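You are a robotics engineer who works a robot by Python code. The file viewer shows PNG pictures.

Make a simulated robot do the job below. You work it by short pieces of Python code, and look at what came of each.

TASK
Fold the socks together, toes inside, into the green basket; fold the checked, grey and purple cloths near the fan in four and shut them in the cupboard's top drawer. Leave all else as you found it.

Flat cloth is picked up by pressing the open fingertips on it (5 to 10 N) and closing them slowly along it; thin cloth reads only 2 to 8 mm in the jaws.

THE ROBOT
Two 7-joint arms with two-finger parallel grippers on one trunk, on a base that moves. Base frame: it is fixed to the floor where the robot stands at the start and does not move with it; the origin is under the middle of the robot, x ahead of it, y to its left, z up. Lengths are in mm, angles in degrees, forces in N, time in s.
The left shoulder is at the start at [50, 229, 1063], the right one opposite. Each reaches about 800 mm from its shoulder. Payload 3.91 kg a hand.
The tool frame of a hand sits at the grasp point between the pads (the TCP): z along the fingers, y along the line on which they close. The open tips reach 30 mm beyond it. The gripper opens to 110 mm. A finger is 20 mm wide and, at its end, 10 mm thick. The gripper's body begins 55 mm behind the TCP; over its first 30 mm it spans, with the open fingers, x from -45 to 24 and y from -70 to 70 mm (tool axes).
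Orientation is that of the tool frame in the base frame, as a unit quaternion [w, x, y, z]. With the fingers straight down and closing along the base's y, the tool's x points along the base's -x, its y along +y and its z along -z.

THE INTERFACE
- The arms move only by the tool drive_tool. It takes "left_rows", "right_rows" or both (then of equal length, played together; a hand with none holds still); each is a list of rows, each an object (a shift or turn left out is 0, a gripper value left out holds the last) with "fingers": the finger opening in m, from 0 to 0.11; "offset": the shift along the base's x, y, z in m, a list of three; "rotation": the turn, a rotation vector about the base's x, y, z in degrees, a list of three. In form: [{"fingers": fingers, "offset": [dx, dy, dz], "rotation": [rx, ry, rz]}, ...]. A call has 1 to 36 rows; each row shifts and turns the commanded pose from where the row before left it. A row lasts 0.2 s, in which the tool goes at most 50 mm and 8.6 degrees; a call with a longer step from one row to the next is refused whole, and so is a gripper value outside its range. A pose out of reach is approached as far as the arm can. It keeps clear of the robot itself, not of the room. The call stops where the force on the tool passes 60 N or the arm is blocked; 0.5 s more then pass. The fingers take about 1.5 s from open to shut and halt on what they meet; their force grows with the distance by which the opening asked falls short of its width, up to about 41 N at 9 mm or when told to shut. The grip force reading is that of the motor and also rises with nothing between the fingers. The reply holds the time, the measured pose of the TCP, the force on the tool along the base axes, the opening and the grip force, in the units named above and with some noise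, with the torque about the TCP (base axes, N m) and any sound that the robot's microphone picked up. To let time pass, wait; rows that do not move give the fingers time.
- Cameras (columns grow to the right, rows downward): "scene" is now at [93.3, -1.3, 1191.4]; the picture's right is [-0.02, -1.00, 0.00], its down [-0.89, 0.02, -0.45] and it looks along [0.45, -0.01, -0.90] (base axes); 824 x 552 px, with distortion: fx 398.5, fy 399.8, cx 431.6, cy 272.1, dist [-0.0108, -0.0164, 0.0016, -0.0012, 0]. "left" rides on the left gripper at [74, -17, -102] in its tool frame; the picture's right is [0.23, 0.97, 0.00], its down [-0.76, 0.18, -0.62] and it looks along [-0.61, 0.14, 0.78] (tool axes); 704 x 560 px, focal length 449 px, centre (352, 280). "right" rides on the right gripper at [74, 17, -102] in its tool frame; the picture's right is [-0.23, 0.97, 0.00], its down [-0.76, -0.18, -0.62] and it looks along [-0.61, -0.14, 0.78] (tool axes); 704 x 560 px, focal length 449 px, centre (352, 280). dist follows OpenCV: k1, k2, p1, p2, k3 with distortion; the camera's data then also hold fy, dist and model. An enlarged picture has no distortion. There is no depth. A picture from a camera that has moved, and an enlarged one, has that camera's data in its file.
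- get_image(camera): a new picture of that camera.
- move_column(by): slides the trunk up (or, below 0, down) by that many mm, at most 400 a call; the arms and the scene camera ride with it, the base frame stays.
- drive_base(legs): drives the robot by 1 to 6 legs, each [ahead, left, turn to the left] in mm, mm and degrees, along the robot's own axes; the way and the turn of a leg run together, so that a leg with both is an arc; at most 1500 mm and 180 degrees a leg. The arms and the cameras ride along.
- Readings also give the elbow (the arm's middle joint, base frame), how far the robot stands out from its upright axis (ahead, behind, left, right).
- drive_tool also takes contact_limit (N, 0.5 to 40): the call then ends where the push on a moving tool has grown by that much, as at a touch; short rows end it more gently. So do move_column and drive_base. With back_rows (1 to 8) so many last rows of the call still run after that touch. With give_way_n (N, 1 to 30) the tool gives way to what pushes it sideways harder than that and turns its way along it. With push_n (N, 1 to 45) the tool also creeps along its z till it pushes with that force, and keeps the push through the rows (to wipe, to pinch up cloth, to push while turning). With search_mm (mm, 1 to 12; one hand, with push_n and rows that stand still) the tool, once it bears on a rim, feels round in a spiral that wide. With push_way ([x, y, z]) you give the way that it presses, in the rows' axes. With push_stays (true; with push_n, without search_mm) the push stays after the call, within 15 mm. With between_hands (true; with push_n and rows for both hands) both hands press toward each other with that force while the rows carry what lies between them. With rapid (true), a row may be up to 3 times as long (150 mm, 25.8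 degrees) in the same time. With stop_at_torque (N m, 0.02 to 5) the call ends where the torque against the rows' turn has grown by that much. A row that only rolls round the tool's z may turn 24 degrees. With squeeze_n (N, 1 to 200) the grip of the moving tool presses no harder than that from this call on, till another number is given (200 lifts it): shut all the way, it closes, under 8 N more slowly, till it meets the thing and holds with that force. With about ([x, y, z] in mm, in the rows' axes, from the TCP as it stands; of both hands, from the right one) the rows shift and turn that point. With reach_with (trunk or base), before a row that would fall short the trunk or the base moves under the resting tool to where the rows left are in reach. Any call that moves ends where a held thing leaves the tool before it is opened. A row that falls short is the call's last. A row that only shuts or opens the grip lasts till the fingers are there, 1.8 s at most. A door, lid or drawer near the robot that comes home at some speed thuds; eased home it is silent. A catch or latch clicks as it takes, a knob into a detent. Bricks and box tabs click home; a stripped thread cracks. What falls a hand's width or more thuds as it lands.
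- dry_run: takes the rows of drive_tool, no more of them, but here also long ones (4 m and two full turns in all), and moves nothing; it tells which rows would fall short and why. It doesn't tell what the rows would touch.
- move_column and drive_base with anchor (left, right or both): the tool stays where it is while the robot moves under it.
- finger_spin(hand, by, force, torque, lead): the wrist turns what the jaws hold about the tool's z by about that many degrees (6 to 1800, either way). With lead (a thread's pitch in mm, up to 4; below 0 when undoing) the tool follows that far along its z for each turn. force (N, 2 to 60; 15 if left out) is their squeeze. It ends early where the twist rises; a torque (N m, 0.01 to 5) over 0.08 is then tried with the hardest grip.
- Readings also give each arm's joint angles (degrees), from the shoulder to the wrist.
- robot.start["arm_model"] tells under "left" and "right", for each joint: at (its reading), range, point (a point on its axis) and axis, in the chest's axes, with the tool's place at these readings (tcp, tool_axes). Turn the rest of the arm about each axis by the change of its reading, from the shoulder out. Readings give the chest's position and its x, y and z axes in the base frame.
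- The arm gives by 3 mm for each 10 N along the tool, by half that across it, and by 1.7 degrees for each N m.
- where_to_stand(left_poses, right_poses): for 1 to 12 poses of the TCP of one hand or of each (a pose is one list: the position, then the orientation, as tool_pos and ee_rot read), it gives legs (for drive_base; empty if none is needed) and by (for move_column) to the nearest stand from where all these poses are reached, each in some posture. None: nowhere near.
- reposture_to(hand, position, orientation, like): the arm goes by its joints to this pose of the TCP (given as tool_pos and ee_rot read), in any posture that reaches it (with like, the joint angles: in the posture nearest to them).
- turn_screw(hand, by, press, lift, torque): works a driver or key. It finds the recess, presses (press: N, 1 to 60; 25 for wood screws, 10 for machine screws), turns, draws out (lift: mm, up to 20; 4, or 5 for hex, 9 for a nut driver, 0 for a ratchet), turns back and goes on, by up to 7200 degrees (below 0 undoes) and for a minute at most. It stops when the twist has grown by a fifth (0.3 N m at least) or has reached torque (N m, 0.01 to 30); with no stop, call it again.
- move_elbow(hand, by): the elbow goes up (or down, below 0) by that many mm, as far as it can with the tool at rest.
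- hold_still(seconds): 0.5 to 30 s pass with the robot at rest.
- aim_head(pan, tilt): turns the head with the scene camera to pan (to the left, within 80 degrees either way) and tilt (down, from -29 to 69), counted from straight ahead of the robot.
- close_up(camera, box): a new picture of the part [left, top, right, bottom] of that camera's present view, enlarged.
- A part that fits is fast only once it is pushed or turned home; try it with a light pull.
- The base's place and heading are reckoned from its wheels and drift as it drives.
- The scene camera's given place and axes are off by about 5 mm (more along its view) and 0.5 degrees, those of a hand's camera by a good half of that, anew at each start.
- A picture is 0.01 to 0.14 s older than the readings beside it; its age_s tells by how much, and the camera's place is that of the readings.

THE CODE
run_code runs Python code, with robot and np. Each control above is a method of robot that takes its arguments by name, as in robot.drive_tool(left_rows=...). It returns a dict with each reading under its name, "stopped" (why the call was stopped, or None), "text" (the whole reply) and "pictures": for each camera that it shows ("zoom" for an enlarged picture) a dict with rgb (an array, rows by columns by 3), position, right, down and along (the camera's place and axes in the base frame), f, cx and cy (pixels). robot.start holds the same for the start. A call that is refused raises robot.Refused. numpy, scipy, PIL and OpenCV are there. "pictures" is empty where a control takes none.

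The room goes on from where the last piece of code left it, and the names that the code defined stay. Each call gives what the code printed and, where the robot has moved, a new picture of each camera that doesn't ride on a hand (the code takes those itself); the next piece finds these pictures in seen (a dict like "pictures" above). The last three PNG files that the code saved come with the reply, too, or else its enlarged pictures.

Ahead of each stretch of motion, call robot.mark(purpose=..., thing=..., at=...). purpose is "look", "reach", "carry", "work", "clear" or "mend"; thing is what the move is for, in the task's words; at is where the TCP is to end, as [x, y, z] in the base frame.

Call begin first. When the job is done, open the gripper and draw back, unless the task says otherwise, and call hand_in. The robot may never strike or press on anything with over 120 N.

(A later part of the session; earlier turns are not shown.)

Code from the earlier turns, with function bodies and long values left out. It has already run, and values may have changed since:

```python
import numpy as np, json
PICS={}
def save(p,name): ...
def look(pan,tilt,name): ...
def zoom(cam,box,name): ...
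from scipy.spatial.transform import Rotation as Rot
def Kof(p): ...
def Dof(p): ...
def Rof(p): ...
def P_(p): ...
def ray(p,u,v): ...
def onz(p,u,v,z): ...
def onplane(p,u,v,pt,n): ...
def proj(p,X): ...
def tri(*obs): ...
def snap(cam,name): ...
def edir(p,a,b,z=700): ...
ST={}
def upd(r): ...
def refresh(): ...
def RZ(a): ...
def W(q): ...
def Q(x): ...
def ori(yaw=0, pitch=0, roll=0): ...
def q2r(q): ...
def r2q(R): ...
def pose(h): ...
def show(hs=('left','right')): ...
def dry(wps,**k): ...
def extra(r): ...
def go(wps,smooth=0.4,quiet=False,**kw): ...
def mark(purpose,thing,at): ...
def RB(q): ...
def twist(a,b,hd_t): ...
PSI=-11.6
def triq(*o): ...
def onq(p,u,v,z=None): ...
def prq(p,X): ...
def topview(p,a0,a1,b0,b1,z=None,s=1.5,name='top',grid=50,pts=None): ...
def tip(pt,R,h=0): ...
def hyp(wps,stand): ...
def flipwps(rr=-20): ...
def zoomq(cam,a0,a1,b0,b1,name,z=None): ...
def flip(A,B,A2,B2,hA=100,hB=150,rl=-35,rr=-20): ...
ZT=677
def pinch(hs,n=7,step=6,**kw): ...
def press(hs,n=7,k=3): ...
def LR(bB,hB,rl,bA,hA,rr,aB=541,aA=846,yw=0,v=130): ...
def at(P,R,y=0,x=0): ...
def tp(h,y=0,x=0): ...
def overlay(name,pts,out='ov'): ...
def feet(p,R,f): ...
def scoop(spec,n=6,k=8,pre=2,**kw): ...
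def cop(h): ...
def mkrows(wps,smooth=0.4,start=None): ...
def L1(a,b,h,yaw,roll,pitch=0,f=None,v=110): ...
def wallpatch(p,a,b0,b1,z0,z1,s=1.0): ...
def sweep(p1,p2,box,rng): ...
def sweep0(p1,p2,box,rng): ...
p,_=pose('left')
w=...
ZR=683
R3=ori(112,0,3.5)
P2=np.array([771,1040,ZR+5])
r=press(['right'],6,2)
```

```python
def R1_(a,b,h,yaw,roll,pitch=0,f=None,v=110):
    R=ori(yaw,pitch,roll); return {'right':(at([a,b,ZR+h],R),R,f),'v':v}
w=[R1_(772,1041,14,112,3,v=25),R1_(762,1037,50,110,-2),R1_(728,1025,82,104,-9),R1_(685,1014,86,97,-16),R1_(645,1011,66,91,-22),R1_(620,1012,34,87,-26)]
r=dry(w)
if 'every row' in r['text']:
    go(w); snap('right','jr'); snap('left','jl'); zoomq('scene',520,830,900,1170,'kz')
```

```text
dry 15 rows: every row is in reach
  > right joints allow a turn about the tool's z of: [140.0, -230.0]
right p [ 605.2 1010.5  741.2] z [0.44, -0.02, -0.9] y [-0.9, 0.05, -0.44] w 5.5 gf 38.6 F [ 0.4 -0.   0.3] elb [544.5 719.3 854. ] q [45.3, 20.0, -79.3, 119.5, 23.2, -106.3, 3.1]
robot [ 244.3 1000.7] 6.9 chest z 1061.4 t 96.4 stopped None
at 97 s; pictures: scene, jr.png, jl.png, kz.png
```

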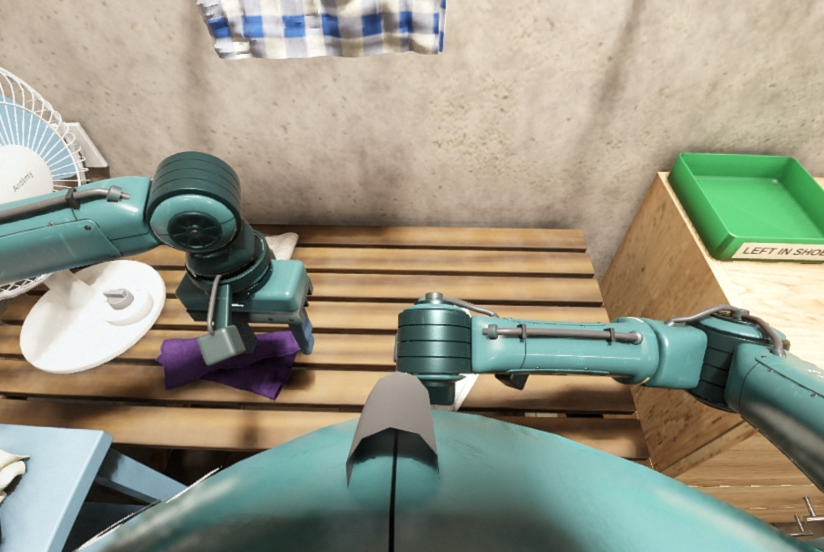

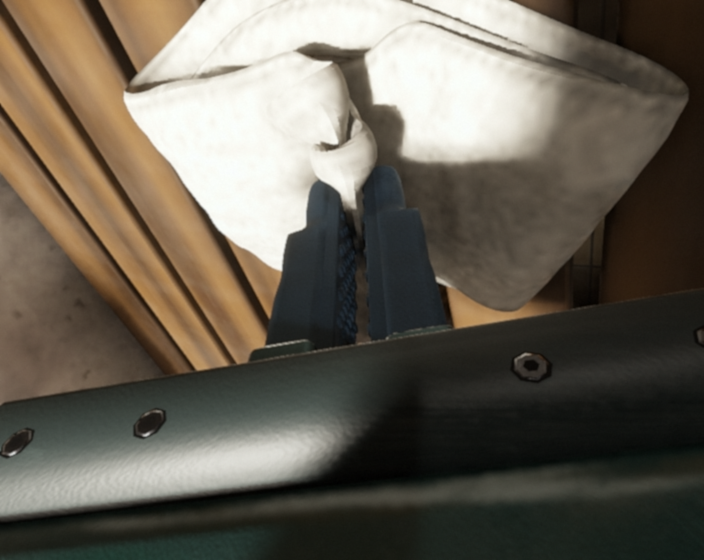

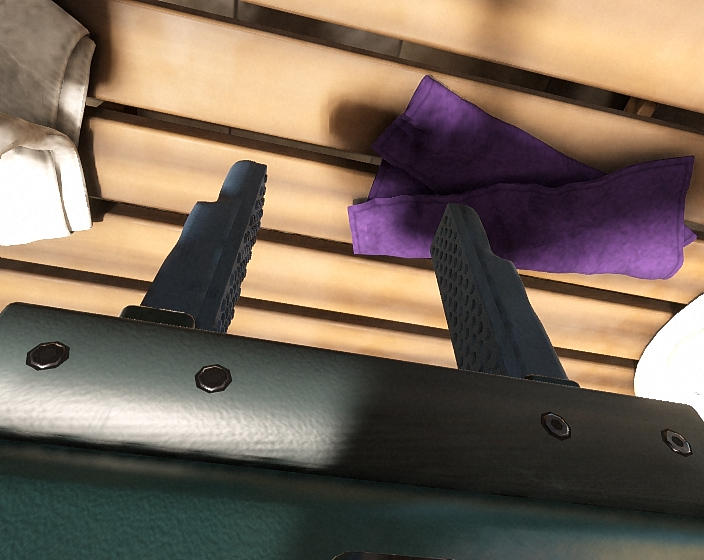

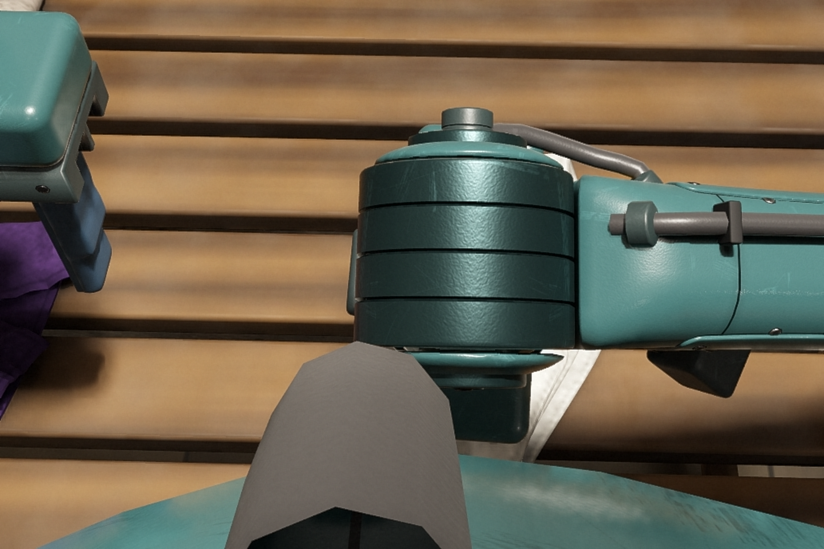

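```python
w=[R1_(612,1011,27,87,-25,v=40),R1_(600,1011,26,87,-22,f=26,v=40),R1_(560,1013,30,87,-8,f=32,v=70),R1_(570,1005,75,75,-2,f=55,v=120),{'right':([625,940,815],ori(15,0,0),110),'v':160,'w':42}]
r=dry(w)
if 'every row' in r['text']:
    mark("clear","socks",w[-1]['right'][0]); go(w)
    snap('left','jl'); snap('right','jr'); zoomq('scene',520,830,900,1170,'kz'); topview('jr',520,740,900,1120,z=ZR+8,s=3,name='top2',grid=20)
```

```text
dry 17 rows: every row is in reach
  > right joints allow a turn about the tool's z of: [100.0, -240.0]
right p [624.8 940.9 814.7] z [-0.0, 0.0, -1.0] y [-0.26, 0.97, 0.0] w 108.5 gf 0.1 F [0.4 0.1 0.4] elb [579.4 648.7 952.1] q [64.2, 35.1, -72.5, 118.0, 72.5, -101.2, 69.6]
robot [ 244.3 1000.7] 6.9 chest z 1061.9 t 100.5 stopped None
at 100 s; pictures: scene, jr.png, kz.png, top2.png
```

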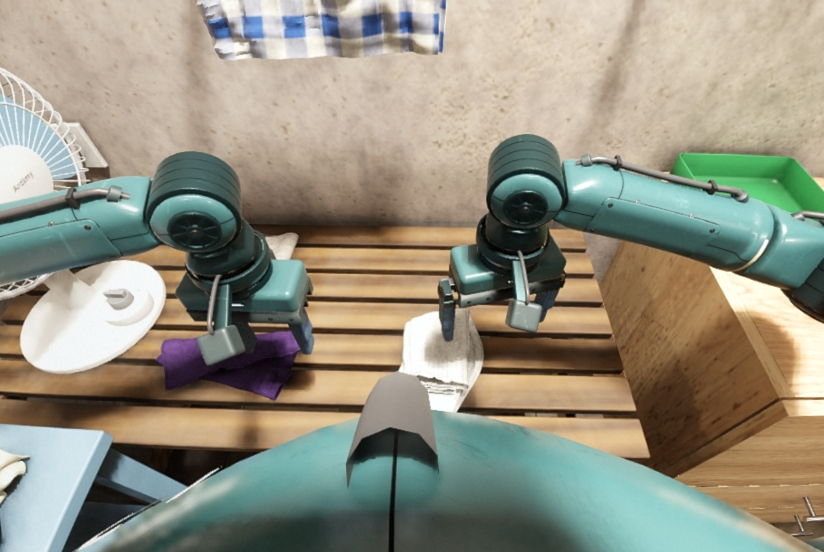

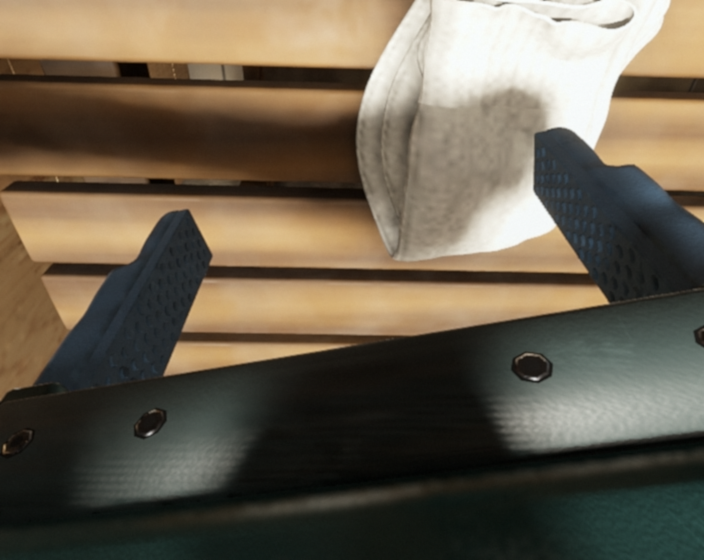

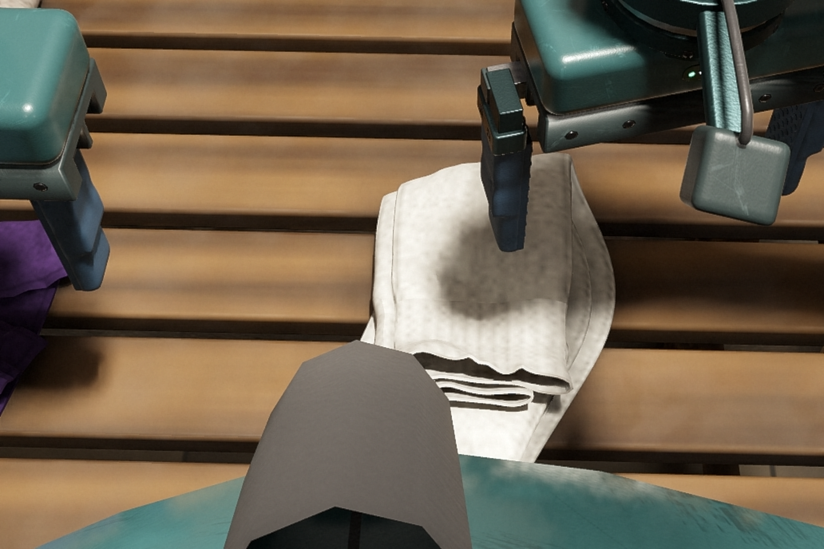

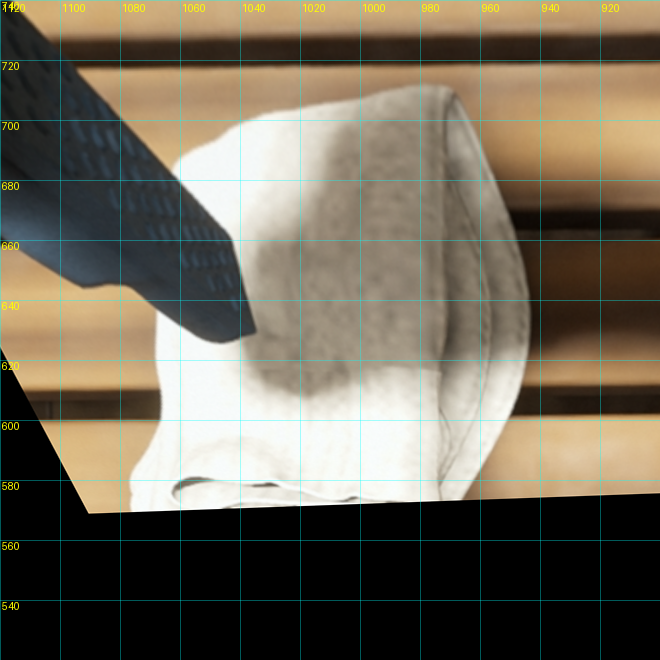

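```python
R4=ori(0,0,0); Pg=np.array([634,1013,ZR])
mark("reach","socks",at(Pg,R4))
go([{'right':(at(Pg+[0,0,55],R4),R4,110),'v':160},{'right':(at(Pg+[0,0,6],R4),R4,110),'v':90}])
r=press(['right'],3,2); print(tp('right'),cop('right'))
snap('right','jr'); zoom('scene',[650,130,824,290],'bz')
```

```text
> right joints allow a turn about the tool's z of: [110.0, -260.0]
right p [ 634.6 1013.2  719.2] z [0.0, -0.0, -1.0] y [0.0, 1.0, -0.0] w 108.5 gf 0.1 F [0.1 0.2 0.5] elb [578.3 718.1 901. ] q [56.4, 21.1, -79.1, 100.9, 58.8, -93.7, 82.7]
robot [ 244.3 1000.7] 6.9 chest z 1061.9 t 102.3 stopped None
  > right joints allow a turn about the tool's z of: [110.0, -260.0]
right p [ 634.5 1013.3  717.1] z [0.0, -0.0, -1.0] y [0.0, 1.0, -0.0] w 108.5 gf 0.1 F [0.2 0.2 1.2] elb [578.5 718.  899.9] q [56.2, 21.0, -79.2, 100.7, 58.6, -93.5, 82.6]
robot [ 244.3 1000.7] 6.9 chest z 1061.9 t 103.0 stopped None
[ 634.6 1013.2  687.1] [  48.9 -117.2   30.3]
at 103 s; pictures: scene, jr.png, bz.png
```

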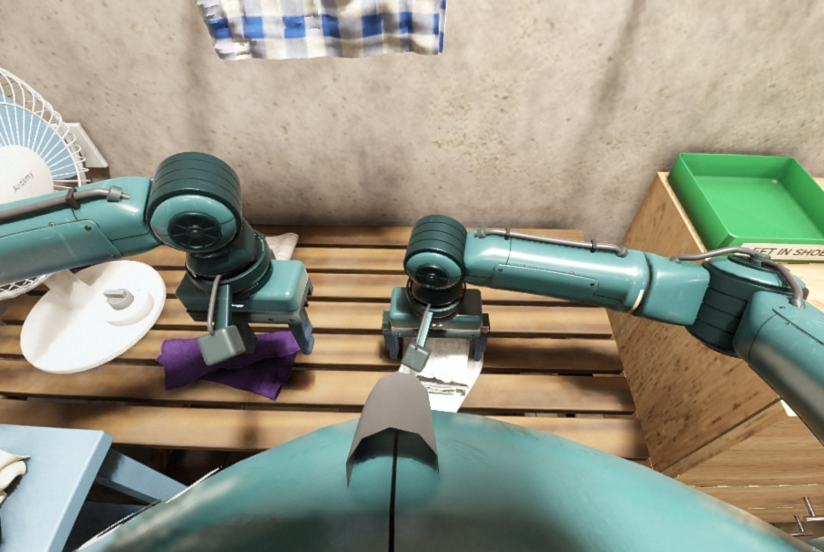

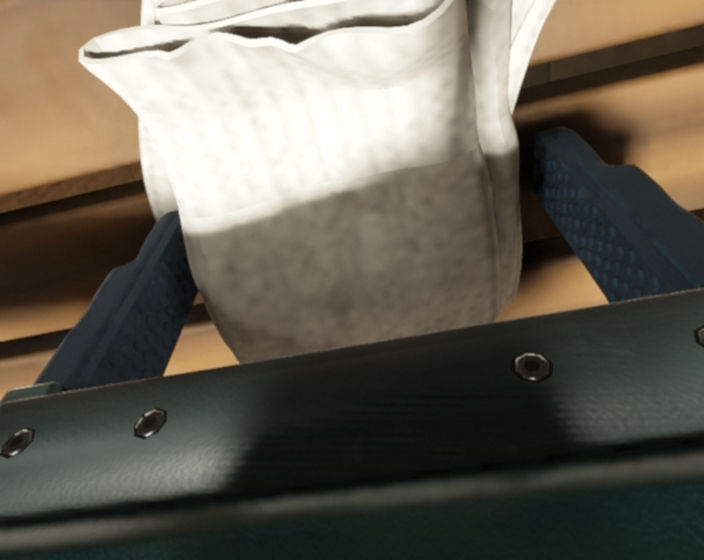

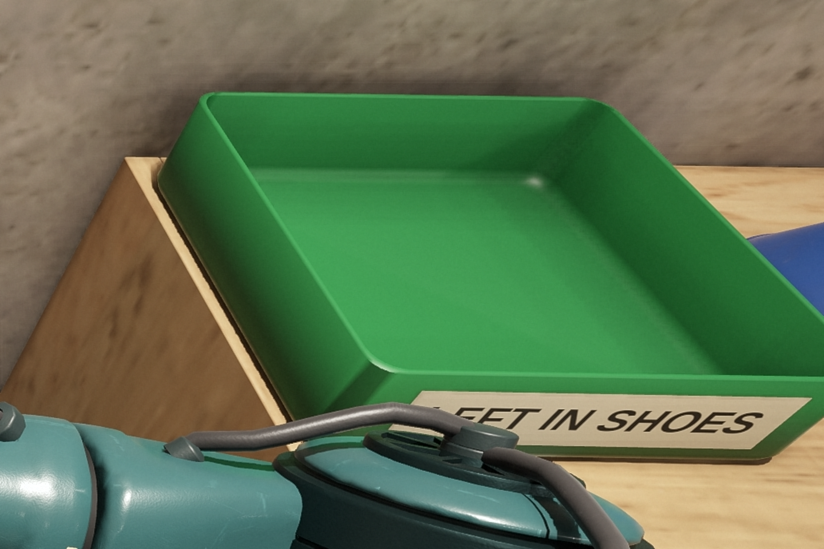

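```python
ZC=829
print('bottom',onq('bz',770,461,ZC),onq('bz',157,186,ZC),onq('bz',292,425,ZC),'cab back corner',onq('bz',125,157,ZC))
for z in(870,880,890): print(z,onq('bz',203,93,z),onq('bz',375,372,z),onq('bz',606,99,z))
print(triq(('bz',205,94),('dz4',457,64)),triq(('bz',125,157),('dz4',418,97)))
scoop({'right':0},n=3,k=11,pre=1)
snap('right','jr'); snap('left','jl')
```

```text
bottom [704.3 484.4 829. ] [869.8 659.1 829. ] [717.3 659.6 829. ] cab back corner [892.1 666.5 829. ]
870 [883.3 652.5 870. ] [705.5 656.4 870. ] [884.6 474.  870. ]
880 [867.6 663.  880. ] [695.  666.8 880. ] [868.8 489.9 880. ]
890 [851.9 673.6 890. ] [684.6 677.2 890. ] [853.  505.7 890. ]
(array([908.7, 634.1, 853.9]), [0.5, 0.5]) (array([932.3, 641.1, 800.6]), [0.2, 0.2])
  > right joints allow a turn about the tool's z of: [110.0, -260.0]
right p [ 632.1 1013.2  717.6] z [-0.0, 0.0, -1.0] y [-0.0, 1.0, 0.0] w 13.2 gf 41.0 F [ 0.9 -0.4  2.5] elb [577.5 717.8 899.1] q [56.0, 21.2, -79.0, 101.3, 58.6, -93.4, 82.7]
robot [ 244.3 1000.7] 6.9 chest z 1061.9 t 108.2 stopped None
at 109 s; pictures: scene, jr.png, jl.png
```

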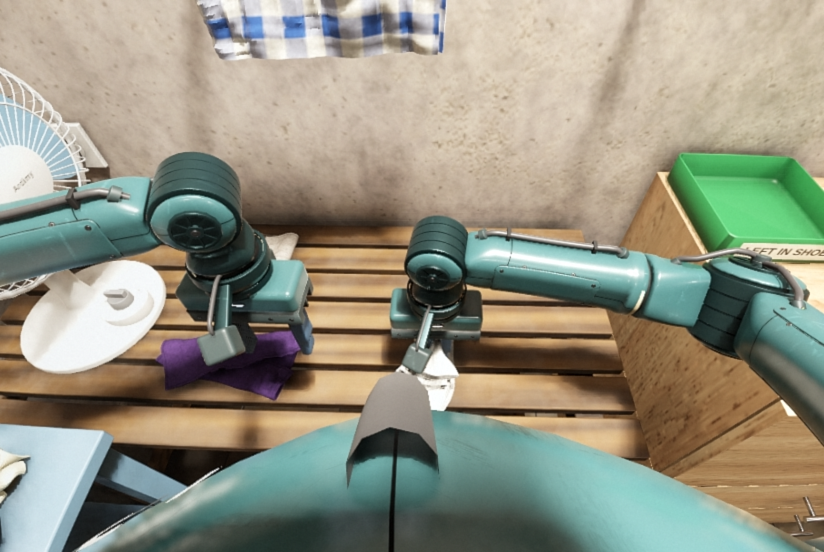

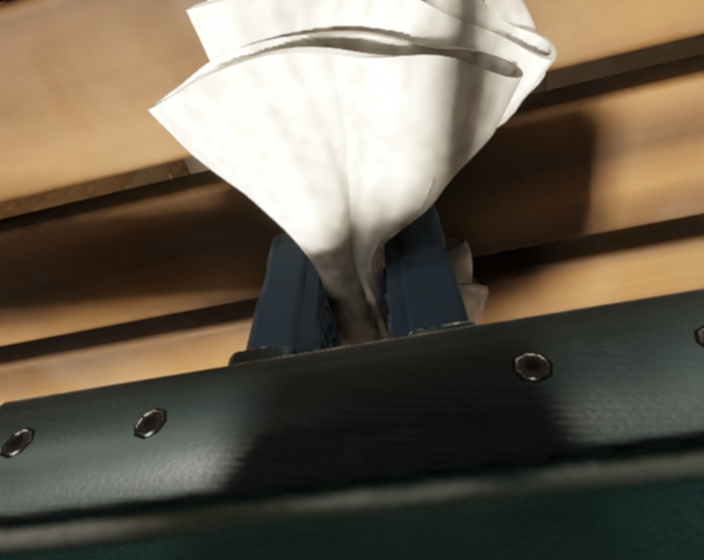

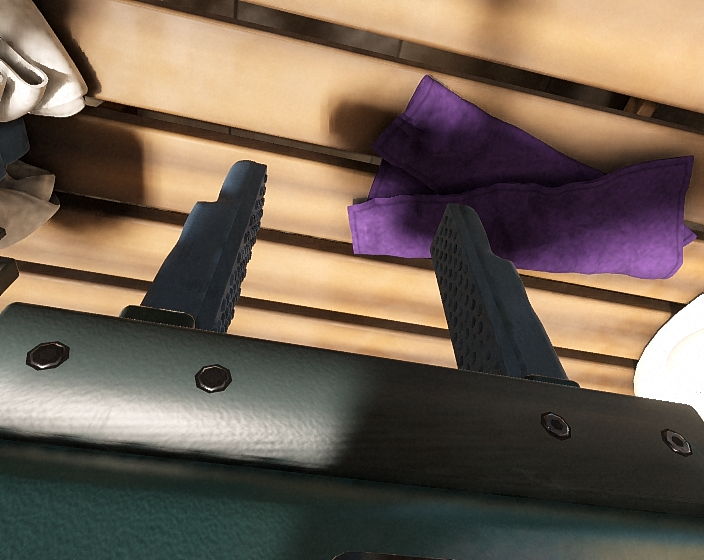

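```python
for n,u,v in [('c45',740,111),('b0',463,145)]: print('mount',Q(onplane(n,u,v,W([930,0,0]),W([1,0,0]))))
print('rail',Q(onplane('c45',690,109,W([785,0,0]),W([1,0,0]))),Q(onplane('b0',440,145,W([785,0,0]),W([1,0,0]))))
def R2_(a,b,z,yaw=0,pitch=0,roll=0,f=None,v=200):
    R=ori(yaw,pitch,roll); return {'right':(at([a,b,z],R),R,f),'v':v}
w=[R2_(634,1010,740,v=100),R2_(655,900,860,0,5),R2_(680,760,915,0,10),R2_(770,580,915,0,10)]
w2=[R2_(795,568,880,0,6),R2_(797,568,840,0,0)]
r=dry(w+w2)
if 'every row' in r['text']:
    mark("carry","socks",w2[-1]['right'][0]); go(w)
    r=upd(robot.aim_head(pan=-32,tilt=40))
    snap('right','jr'); zoomq('scene',660,930,430,700,'kz',z=870); snap('left','jl')
```

```text
mount [ 930.   747.2 1200.3]
mount [ 930.   745.5 1203.8]
rail [ 785.   797.8 1203.6] [ 785.   751.9 1208.9]
dry 20 rows: every row is in reach
  > right joints allow a turn about the tool's z of: [150.0, -190.0]
right p [764.8 579.8 942.7] z [0.17, -0.0, -0.98] y [0.01, 1.0, -0.0] w 13.2 gf 40.7 F [0.2 0.4 0.1] elb [ 453.5  500.4 1049. ] q [77.0, 74.6, -61.5, 89.1, 82.5, -96.6, 19.5]
robot [ 244.3 1000.7] 6.9 chest z 1062.2 t 117.5 stopped None
at 121 s; pictures: scene, jr.png, kz.png, jl.png
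```

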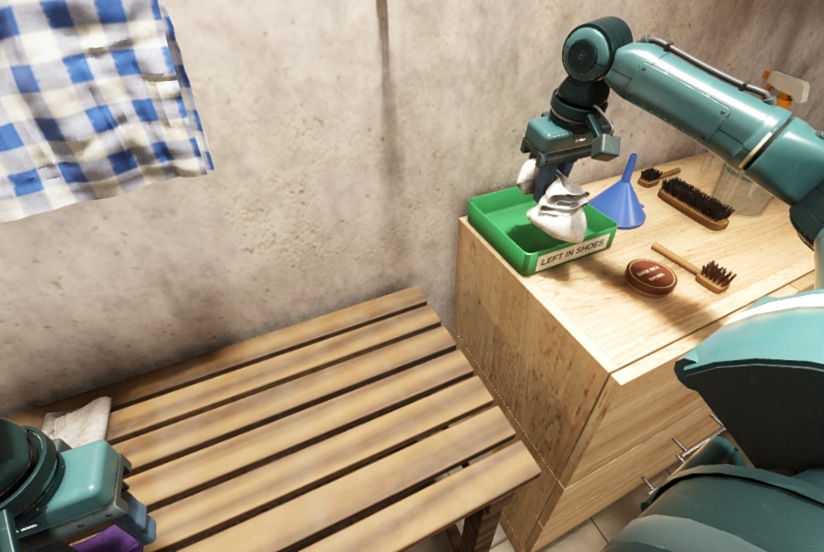

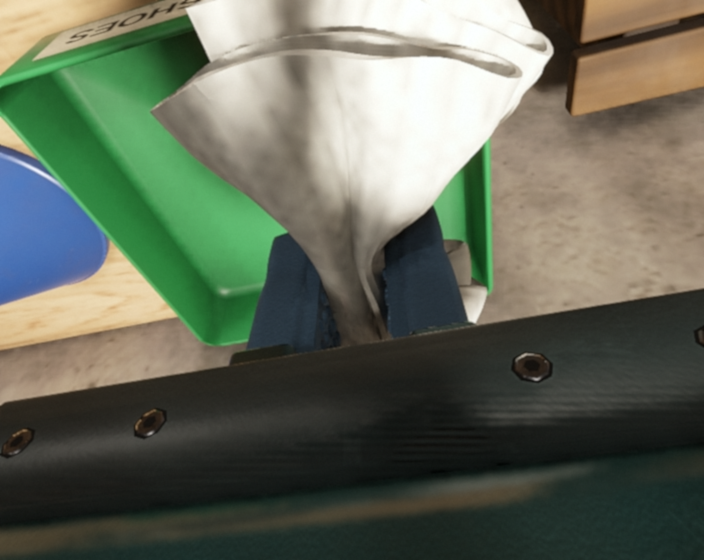

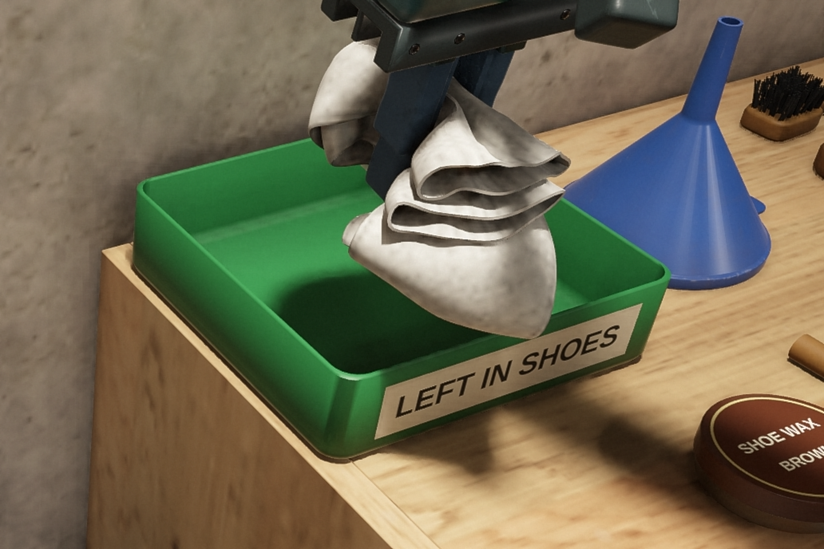

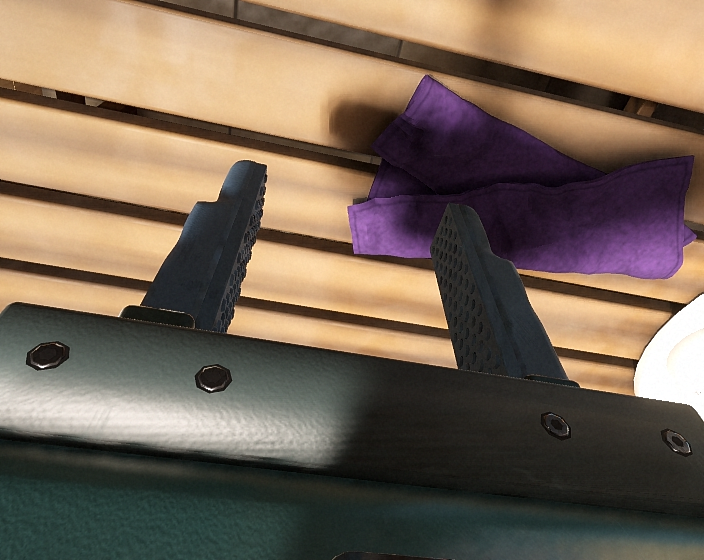

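```python
print('BR rim',triq(('jr',207,343),('bz',605,99)))
print('FR rim',triq(('jr',-4,86),('kz',669,272)))
print('label TR',triq(('jr',58,36),('kz',642,304)),'label BR',triq(('jr',34,60),('kz',627,354)))
print('cuff corner',triq(('jr',150,109),('kz',571,163)))
for z in (866,872): print(z,onq('kz',138,185,z),onq('kz',345,378,z),onq('kz',669,272,z),onq('jr',207,343,z),onq('jr',493,280,z))
print('droop',onq('kz',540,336,885),onq('kz',540,336,870))
```

```text
BR rim (array([914.8, 442.5, 848.8]), [1.8, 1.8])
FR rim (array([718.9, 459.1, 863.5]), [0.1, 0.1])
label TR (array([708.7, 488.1, 860.3]), [2.8, 2.8]) label BR (array([731.4, 442.5, 804.2]), [5.5, 5.5])
cuff corner (array([707.8, 554. , 947.5]), [0.9, 0.9])
866 [888.7 643.7 866. ] [713.5 643.8 866. ] [716.3 462.5 866. ] [889.5 457.7 866. ] [876.3 637.8 866. ]
872 [879.7 649.1 872. ] [707.5 649.3 872. ] [710.2 471.  872. ] [881.7 462.8 872. ] [868.9 636.3 872. ]
droop [683.7 572.6 885. ] [698.4 554.9 870. ]
at 121 s; pictures: none, as the robot has not moved
```

```python
mark("carry","socks",[816,548,855])
go([R2_(822,548,910,0,2,v=130),R2_(820,548,850,0,0,v=90)])
snap('right','jr'); zoomq('scene',660,930,430,700,'kz',z=870)
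go([R2_(815,548,815,0,0,v=25)],contact_limit=2.5)
print(tp('right')); zoomq('scene',660,930,430,700,'kz2',z=870)
```

```text
> right joints allow a turn about the tool's z of: [170.0, -170.0]
right p [820.4 548.6 880.7] z [0.0, 0.0, -1.0] y [0.0, 1.0, 0.0] w 13.2 gf 40.7 F [ 0.  -0.1  0. ] elb [ 521.6  547.  1030. ] q [76.5, 59.1, -63.9, 58.9, 76.6, -98.5, 4.1]
robot [ 244.3 1000.7] 6.9 chest z 1062.2 t 122.9 stopped None
  > right joints allow a turn about the tool's z of: [170.0, -170.0]
right p [814.5 547.9 844.8] z [0.0, 0.0, -1.0] y [-0.0, 1.0, 0.0] w 13.2 gf 41.2 F [0.4 0.1 1.6] elb [ 513.5  542.2 1016.9] q [71.5, 60.3, -63.8, 60.8, 77.2, -94.1, 4.8]
robot [ 244.3 1000.7] 6.9 chest z 1062.2 t 125.2 stopped None
[814.6 547.9 814.8]
at 126 s; pictures: scene, jr.png, kz.png, kz2.png
```

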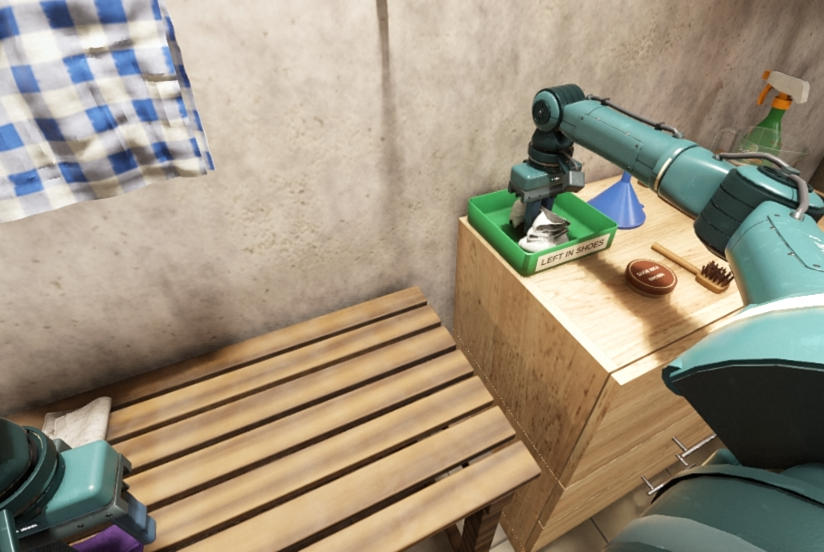

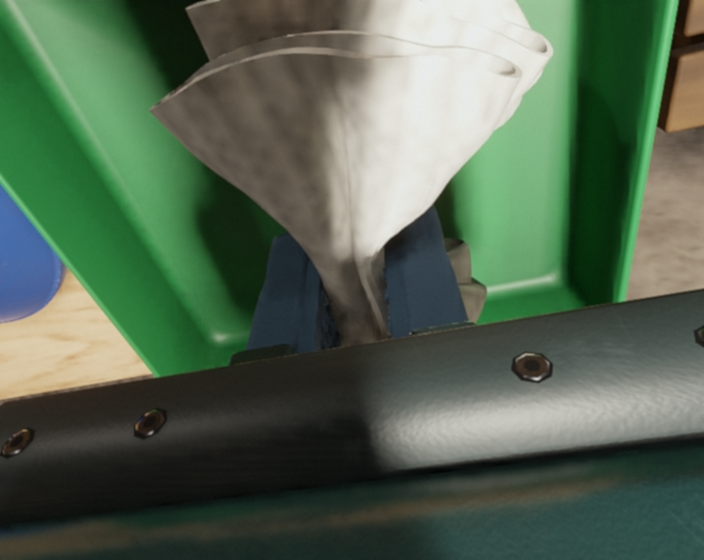

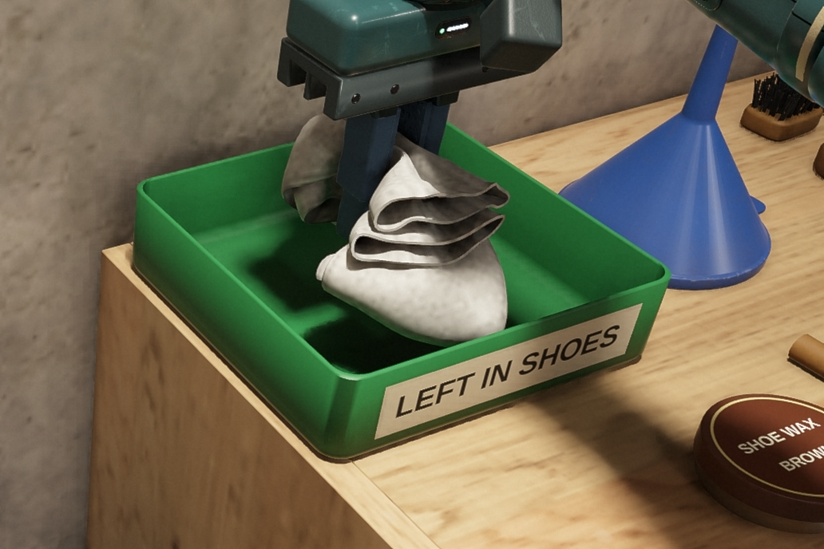

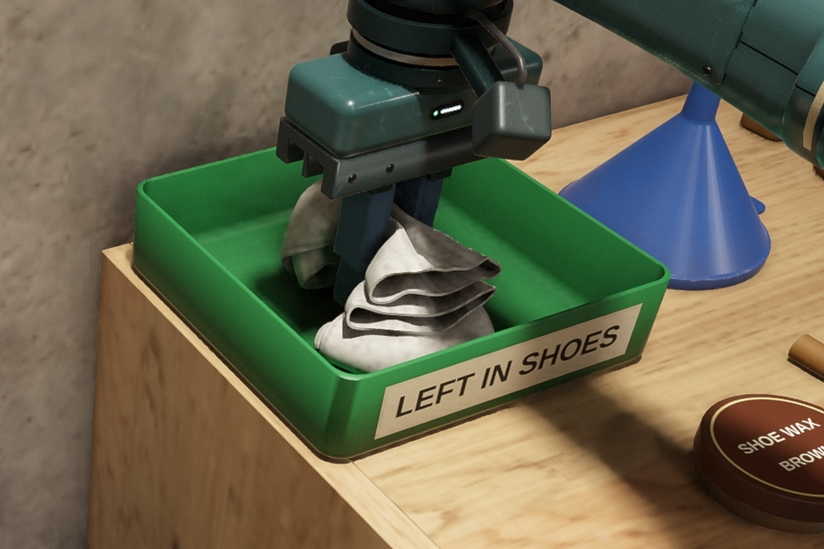

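```python
mark("clear","socks",[680,700,950])
go([R2_(815,548,816,f=108)|{'fv':55},R2_(812,548,900,0,3,v=130),R2_(690,680,915,0,8,f=70,v=200)])
snap('right','jr'); zoomq('scene',690,930,440,660,'kz',z=850)
```

```text
> right joints allow a turn about the tool's z of: [130.0, -210.0]
right p [685.5 679.4 945. ] z [0.14, 0.0, -0.99] y [0.0, 1.0, 0.0] w 69.2 gf 0.0 F [ 0.3 -0.1  0.3] elb [ 438.6  494.3 1049. ] q [74.1, 77.6, -58.3, 115.1, 88.4, -100.3, 42.8]
robot [ 244.3 1000.7] 6.9 chest z 1061.9 t 136.1 stopped None
at 136 s; pictures: scene, jr.png, kz.png
```

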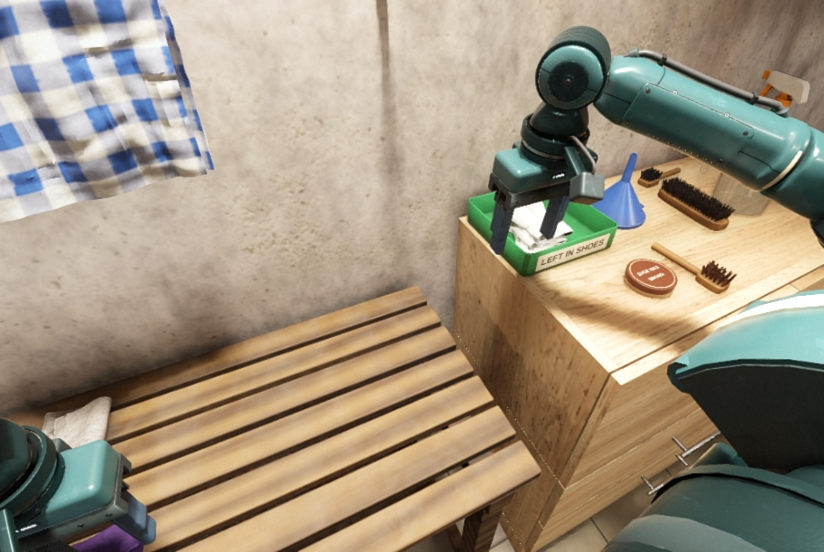

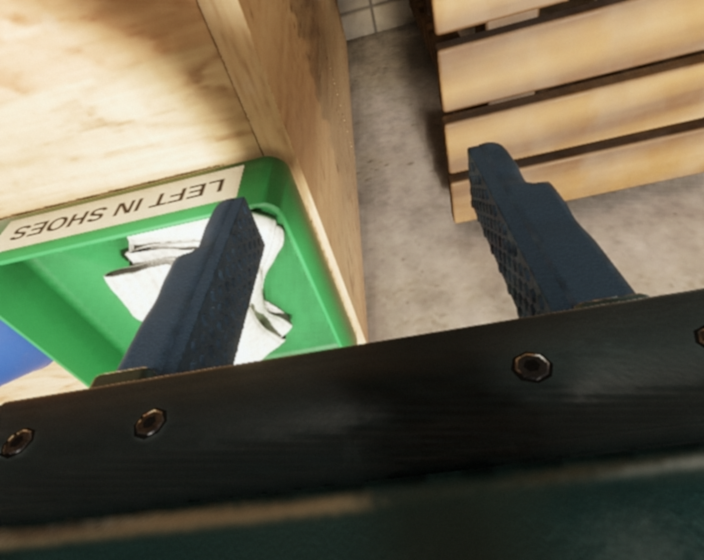

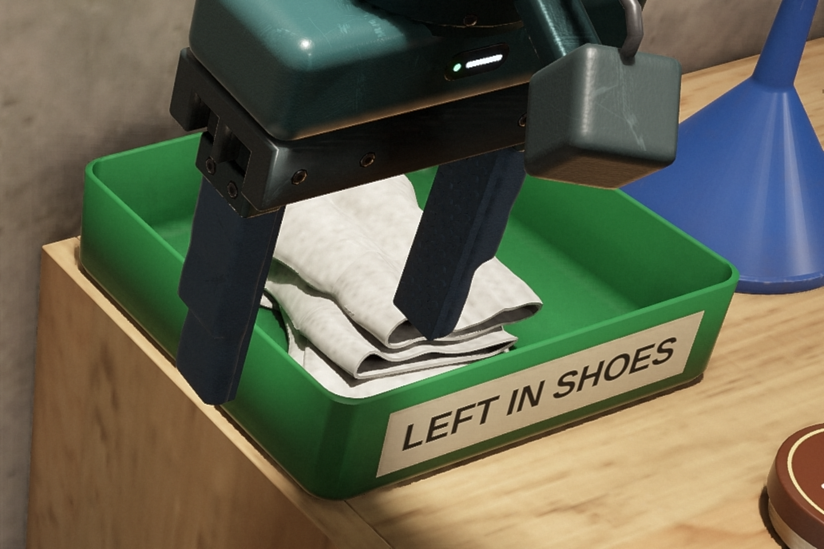

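```python
mark("look","checked cloth",pose('right')[0])
r=upd(robot.aim_head(pan=5,tilt=12))
p=snap('scene','k0')
uv=prq('k0',[[780,1300,1240],[780,960,1000]]); print(uv)
zoom('scene',[int(uv[0,0]),int(uv[0,1]),int(uv[1,0]),int(uv[1,1])],'k0z')
```

```text
[[269.7 212.4]
 [565.6 436.8]]
at 137 s; pictures: scene, k0.png, k0z.png
```

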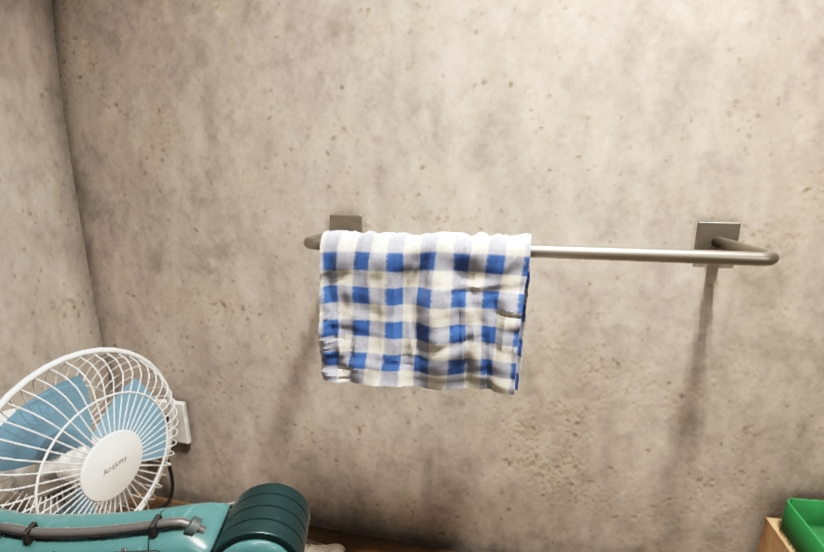

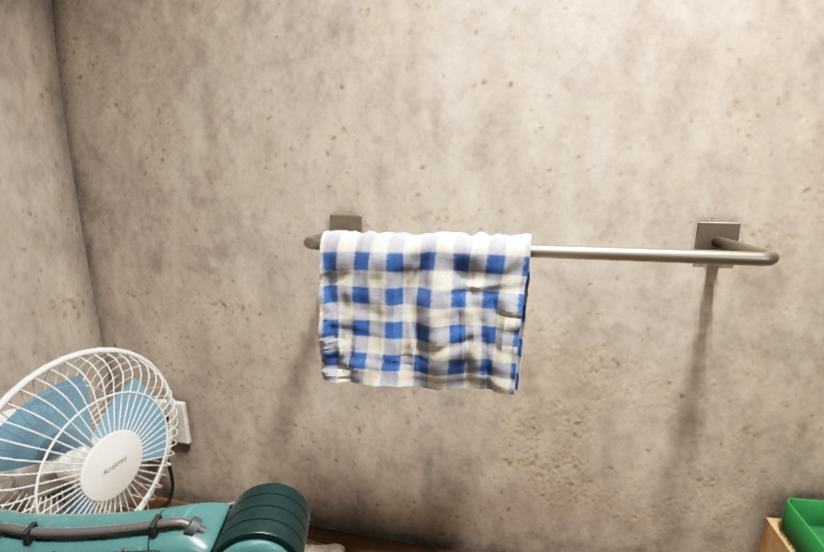

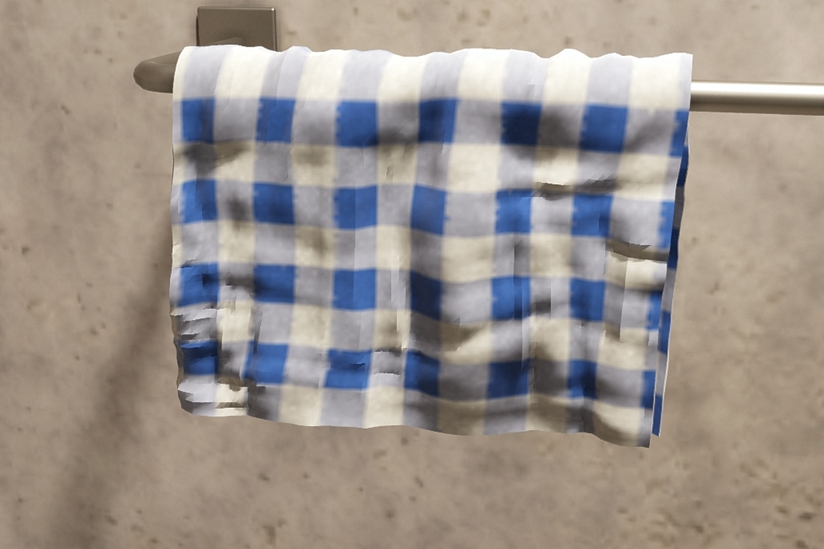

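```python
AM=robot.start['arm_model']
def fk(h,q):
    m=AM[h];R=Rot.identity();t=np.zeros(3);pts=[];ax=[]
    for i in range(7):
        p=R.apply(m['point'][i])+t;a=R.apply(m['axis'][i]);a/=np.linalg.norm(a);pts.append(p);ax.append(a)
        dR=Rot.from_rotvec(a*np.radians(q[i]-m['at'][i]));R=dR*R;t=dR.apply(t-p)+p
    return R.apply(m['tcp'])+t,R*Rot.from_matrix(np.array(m['tool_axes']).T),np.array(pts),np.array(ax)
def chest():
    return Q(ST['chest position']),RZ(ST['robot x, y, heading'][2]-PSI)
def predict(wps,h,every=2,q0=None,ch=None,start=None,pr=True):
    rows,cur=mkrows(wps,start=start); c,Rc=ch or chest(); q=np.array(q0 if q0 is not None else ST[h+'_joint angles'],float); lim=np.array(AM[h]['range'])
    p,R=(start[h][:2] if start else pose(h)); out=[]
    for i,row in enumerate(rows[h+'_rows']):
        p=p+Q(row['offset'])*1000;R=Rot.from_rotvec(np.radians(Q(row['rotation'])))*R
        pt=Rc.inv().apply(p-c);Rt=Rc.inv()*R
        for it in range(12):
            P,Rr,pts,ax=fk(h,q);e=np.r_[(pt-P)/300,(Rt*Rr.inv()).as_rotvec()]
            J=np.r_[np.cross(ax,P-pts).T/300,ax.T];free=np.ones(7)
            for _ in range(3):
                Jf=J*free;dq=np.degrees(Jf.T@np.linalg.solve(Jf@Jf.T+1e-4*np.eye(6),e*0.6))
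                bad=((q+dq<lim[:,0])|(q+dq>lim[:,1]))&(free>0)
                if not bad.any():break
                free[bad]=0
            q=np.clip(q+dq,lim[:,0],lim[:,1])
        P,Rr,pts,ax=fk(h,q); el=Rc.apply(pts[3])+c; wr=Rc.apply(pts[5])+c
        out.append((p,el,wr,q.copy()))
        if pr and (i%every==0 or i==len(rows[h+'_rows'])-1): print(h[0],i,'tcp',p.round(),'elb',el.round(),'wr',wr.round(),'q',q.round(),'err',round(np.linalg.norm(pt-P)))
    return out
for h in('left','right'):
    P,R,pts,ax=fk(h,ST[h+'_joint angles']);c,Rc=chest();print(Rc.apply(P)+c,pose(h)[0],Rc.apply(pts[3])+c,Q(ST[h+'_elbow']))
m=Q(onplane('k0',718,243,W([925,0,0]),W([1,0,0])));print('mount',m,'corner',Q(onplane('k0',773,258,W([0,m[1],0]),W([0,1,0]))))
m=Q(onplane('k0',346,235,W([925,0,0]),W([1,0,0])));print('mount',m,'corner',Q(onplane('k0',310,243,W([0,m[1],0]),W([0,1,0]))))
for a in(765,780): print([Q(onplane('k0z',u,v,W([a,0,0]),W([1,0,0]))) for u,v in[(182,413),(649,447),(692,55),(180,50)]])
def oriE(h,pitch,yaw=0): return RZ(yaw)*Rot.from_euler('y',-pitch,degrees=True)*ori(-90 if h=='left' else 90)
```

```text
[ 583.8 1201.4  819.9] [ 584.  1200.3  819.3] [ 458.3 1475.3 1013.3] [ 459.9 1474.6 1012.9]
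[686.1 680.5 945.2] [685.7 679.6 944.9] [ 439.3  494.5 1049.2] [ 438.6  494.3 1049. ]
mount [ 925.   771.  1200.7] corner [ 810.4  771.  1201.5]
mount [ 925.  1271.9 1197.9] corner [ 816.2 1271.9 1200.6]
[array([ 765. , 1237.9, 1045.9]), array([ 765. , 1018.6, 1052.7]), array([ 765. , 1009.1, 1223.3]), array([ 765. , 1228.2, 1220.4])]
[array([ 780. , 1245.9, 1037.5]), array([ 780. , 1018.3, 1044.5]), array([ 780. , 1008.5, 1221.6]), array([ 780. , 1235.8, 1218.6])]
at 137 s; pictures: none, as the robot has not moved
```

```python
def E2(L,Rr,pitch,f=None,v=200,yl=0,yr=0,w=40):
    Rl_=oriE('left',pitch,yl);Rr_=oriE('right',pitch,yr)
    return {'left':(at(L,Rl_),Rl_,f),'right':(at(Rr,Rr_),Rr_,f),'v':v,'w':w}
w=[{'left':(at([690,1205,850],ori(-45,35)),RZ(0)*Rot.from_euler('y',-40,degrees=True)*ori(-50),45),'right':(at([720,900,900],ori(0,40)),Rot.from_euler('y',-40,degrees=True)*ori(50),45),'w':40},
   E2([750,1215,915],[750,1020,915],90,36),E2([775,1222,985],[775,1040,990],138,34)]
dry(w); predict(w,'left',3); predict(w,'right',3);
```

```text
dry 24 rows: every row is in reach
l 0 tcp [ 587. 1201.  821.] elb [ 460. 1474. 1015.] wr [ 583. 1199. 1011.] q [ 78.  47. -87. 124.  78. -90.  68.] err 0
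l 3 tcp [ 619. 1207.  840.] elb [ 463. 1474. 1028.] wr [ 571. 1193. 1023.] q [ 81.  47. -89. 127.  67. -89.  55.] err 0
l 6 tcp [ 655. 1213.  861.] elb [ 453. 1483. 1039.] wr [ 559. 1202. 1025.] q [ 84.  49. -92. 129.  53. -83.  39.] err 0
l 9 tcp [ 683. 1217.  880.] elb [ 443. 1491. 1041.] wr [ 546. 1210. 1011.] q [ 85.  52. -96. 132.  35. -77.  27.] err 0
l 12 tcp [ 699. 1216.  895.] elb [ 449. 1486. 1032.] wr [ 527. 1201.  974.] q [  83.   50. -103.  134.    8.  -80.   24.] err 0
l 15 tcp [ 715. 1215.  910.] elb [ 449. 1484. 1023.] wr [ 526. 1209.  929.] q [  82.   50. -111.  130.  -20.  -79.   20.] err 0
l 18 tcp [ 732. 1217.  931.] elb [ 458. 1474. 1005.] wr [ 549. 1217.  878.] q [  77.   47. -114.  120.  -47.  -83.   27.] err 0
l 21 tcp [ 749. 1221.  955.] elb [ 480. 1448.  986.] wr [ 604. 1221.  833.] q [  74.   40. -114.  104.  -68.  -92.   37.] err 0
l 23 tcp [ 755. 1222.  963.] elb [ 489. 1436.  980.] wr [ 628. 1222.  821.] q [  73.   37. -114.   97.  -74.  -96.   41.] err 0
r 0 tcp [686. 687. 944.] elb [ 442.  496. 1048.] wr [ 657.  688. 1132.] q [  74.   77.  -58.  116.   87. -100.   43.] err 0
r 3 tcp [691. 762. 937.] elb [ 486.  520. 1035.] wr [ 627.  773. 1115.] q [ 75.  67. -61. 126.  74. -99.  43.] err 0
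r 6 tcp [697. 845. 928.] elb [ 541.  566. 1021.] wr [ 596.  854. 1089.] q [  76.   54.  -68.  132.   58. -100.   39.] err 0
r 9 tcp [703. 915. 922.] elb [ 585.  625. 1013.] wr [ 566.  922. 1053.] q [  78.   41.  -79.  132.   38. -103.   34.] err 0
r 12 tcp [710. 961. 919.] elb [ 613.  685. 1017.] wr [538. 975. 998.] q [  81.   29.  -96.  129.   15. -110.   30.] err 0
r 15 tcp [ 718. 1006.  916.] elb [ 627.  743. 1027.] wr [ 529. 1012.  935.] q [  85.   17. -111.  121.   -3. -113.   25.] err 0
r 18 tcp [ 732. 1027.  933.] elb [ 627.  767. 1009.] wr [ 549. 1027.  880.] q [  82.   13. -118.  110.  -27. -115.   20.] err 0
r 21 tcp [ 749. 1037.  959.] elb [624. 780. 992.] wr [ 604. 1037.  837.] q [  79.   10. -120.   95.  -49. -115.   19.] err 0
r 23 tcp [ 755. 1040.  968.] elb [623. 786. 988.] wr [ 628. 1040.  827.] q [  78.    9. -120.   88.  -56. -115.   20.] err 0
at 137 s; pictures: scene
```

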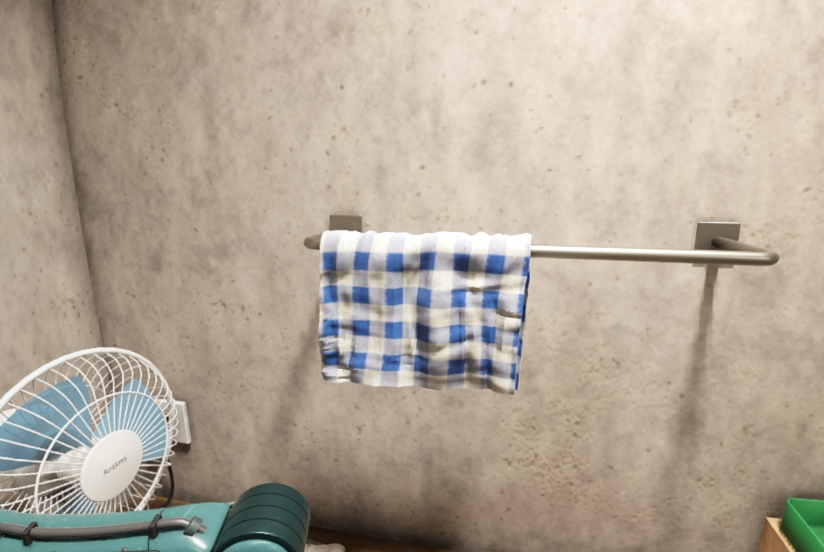

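```python
mark("reach","checked cloth",w[-1]['left'][0])
go(w)
r=upd(robot.aim_head(pan=0,tilt=32))
snap('left','jl'); snap('right','jr'); snap('scene','m0')
uv=prq('m0',[[780,1320,1150],[780,950,930]])
zoom('scene',[int(uv[0,0]),int(uv[0,1]),int(uv[1,0]),int(uv[1,1])],'m0z'); save(PICS['jl'],'jl'); save(PICS['jr'],'jr')
```

```text
> left joints allow a turn about the tool's z of: [220.0, -130.0]
  > right joints allow a turn about the tool's z of: [160.0, -190.0]
left p [ 755.3 1222.2  962.6] z [0.67, -0.0, 0.74] y [-0.74, -0.0, 0.67] w 35.2 gf 0.0 F [-0.2  0.3 -0.6] elb [ 487.9 1437.2  977. ] q [72.6, 37.4, -112.5, 96.9, -74.4, -95.2, 40.5]
right p [ 755.2 1040.6  967.4] z [0.66, 0.0, 0.75] y [0.75, -0.0, -0.66] w 35.5 gf 0.0 F [0.2 0.  0.3] elb [618.8 779.4 975.1] q [75.2, 10.1, -116.6, 87.9, -59.5, -112.3, 18.6]
robot [ 244.3 1000.7] 6.9 chest z 1061.9 t 142.7 stopped None
at 144 s; pictures: scene, m0z.png, jl.png, jr.png
```

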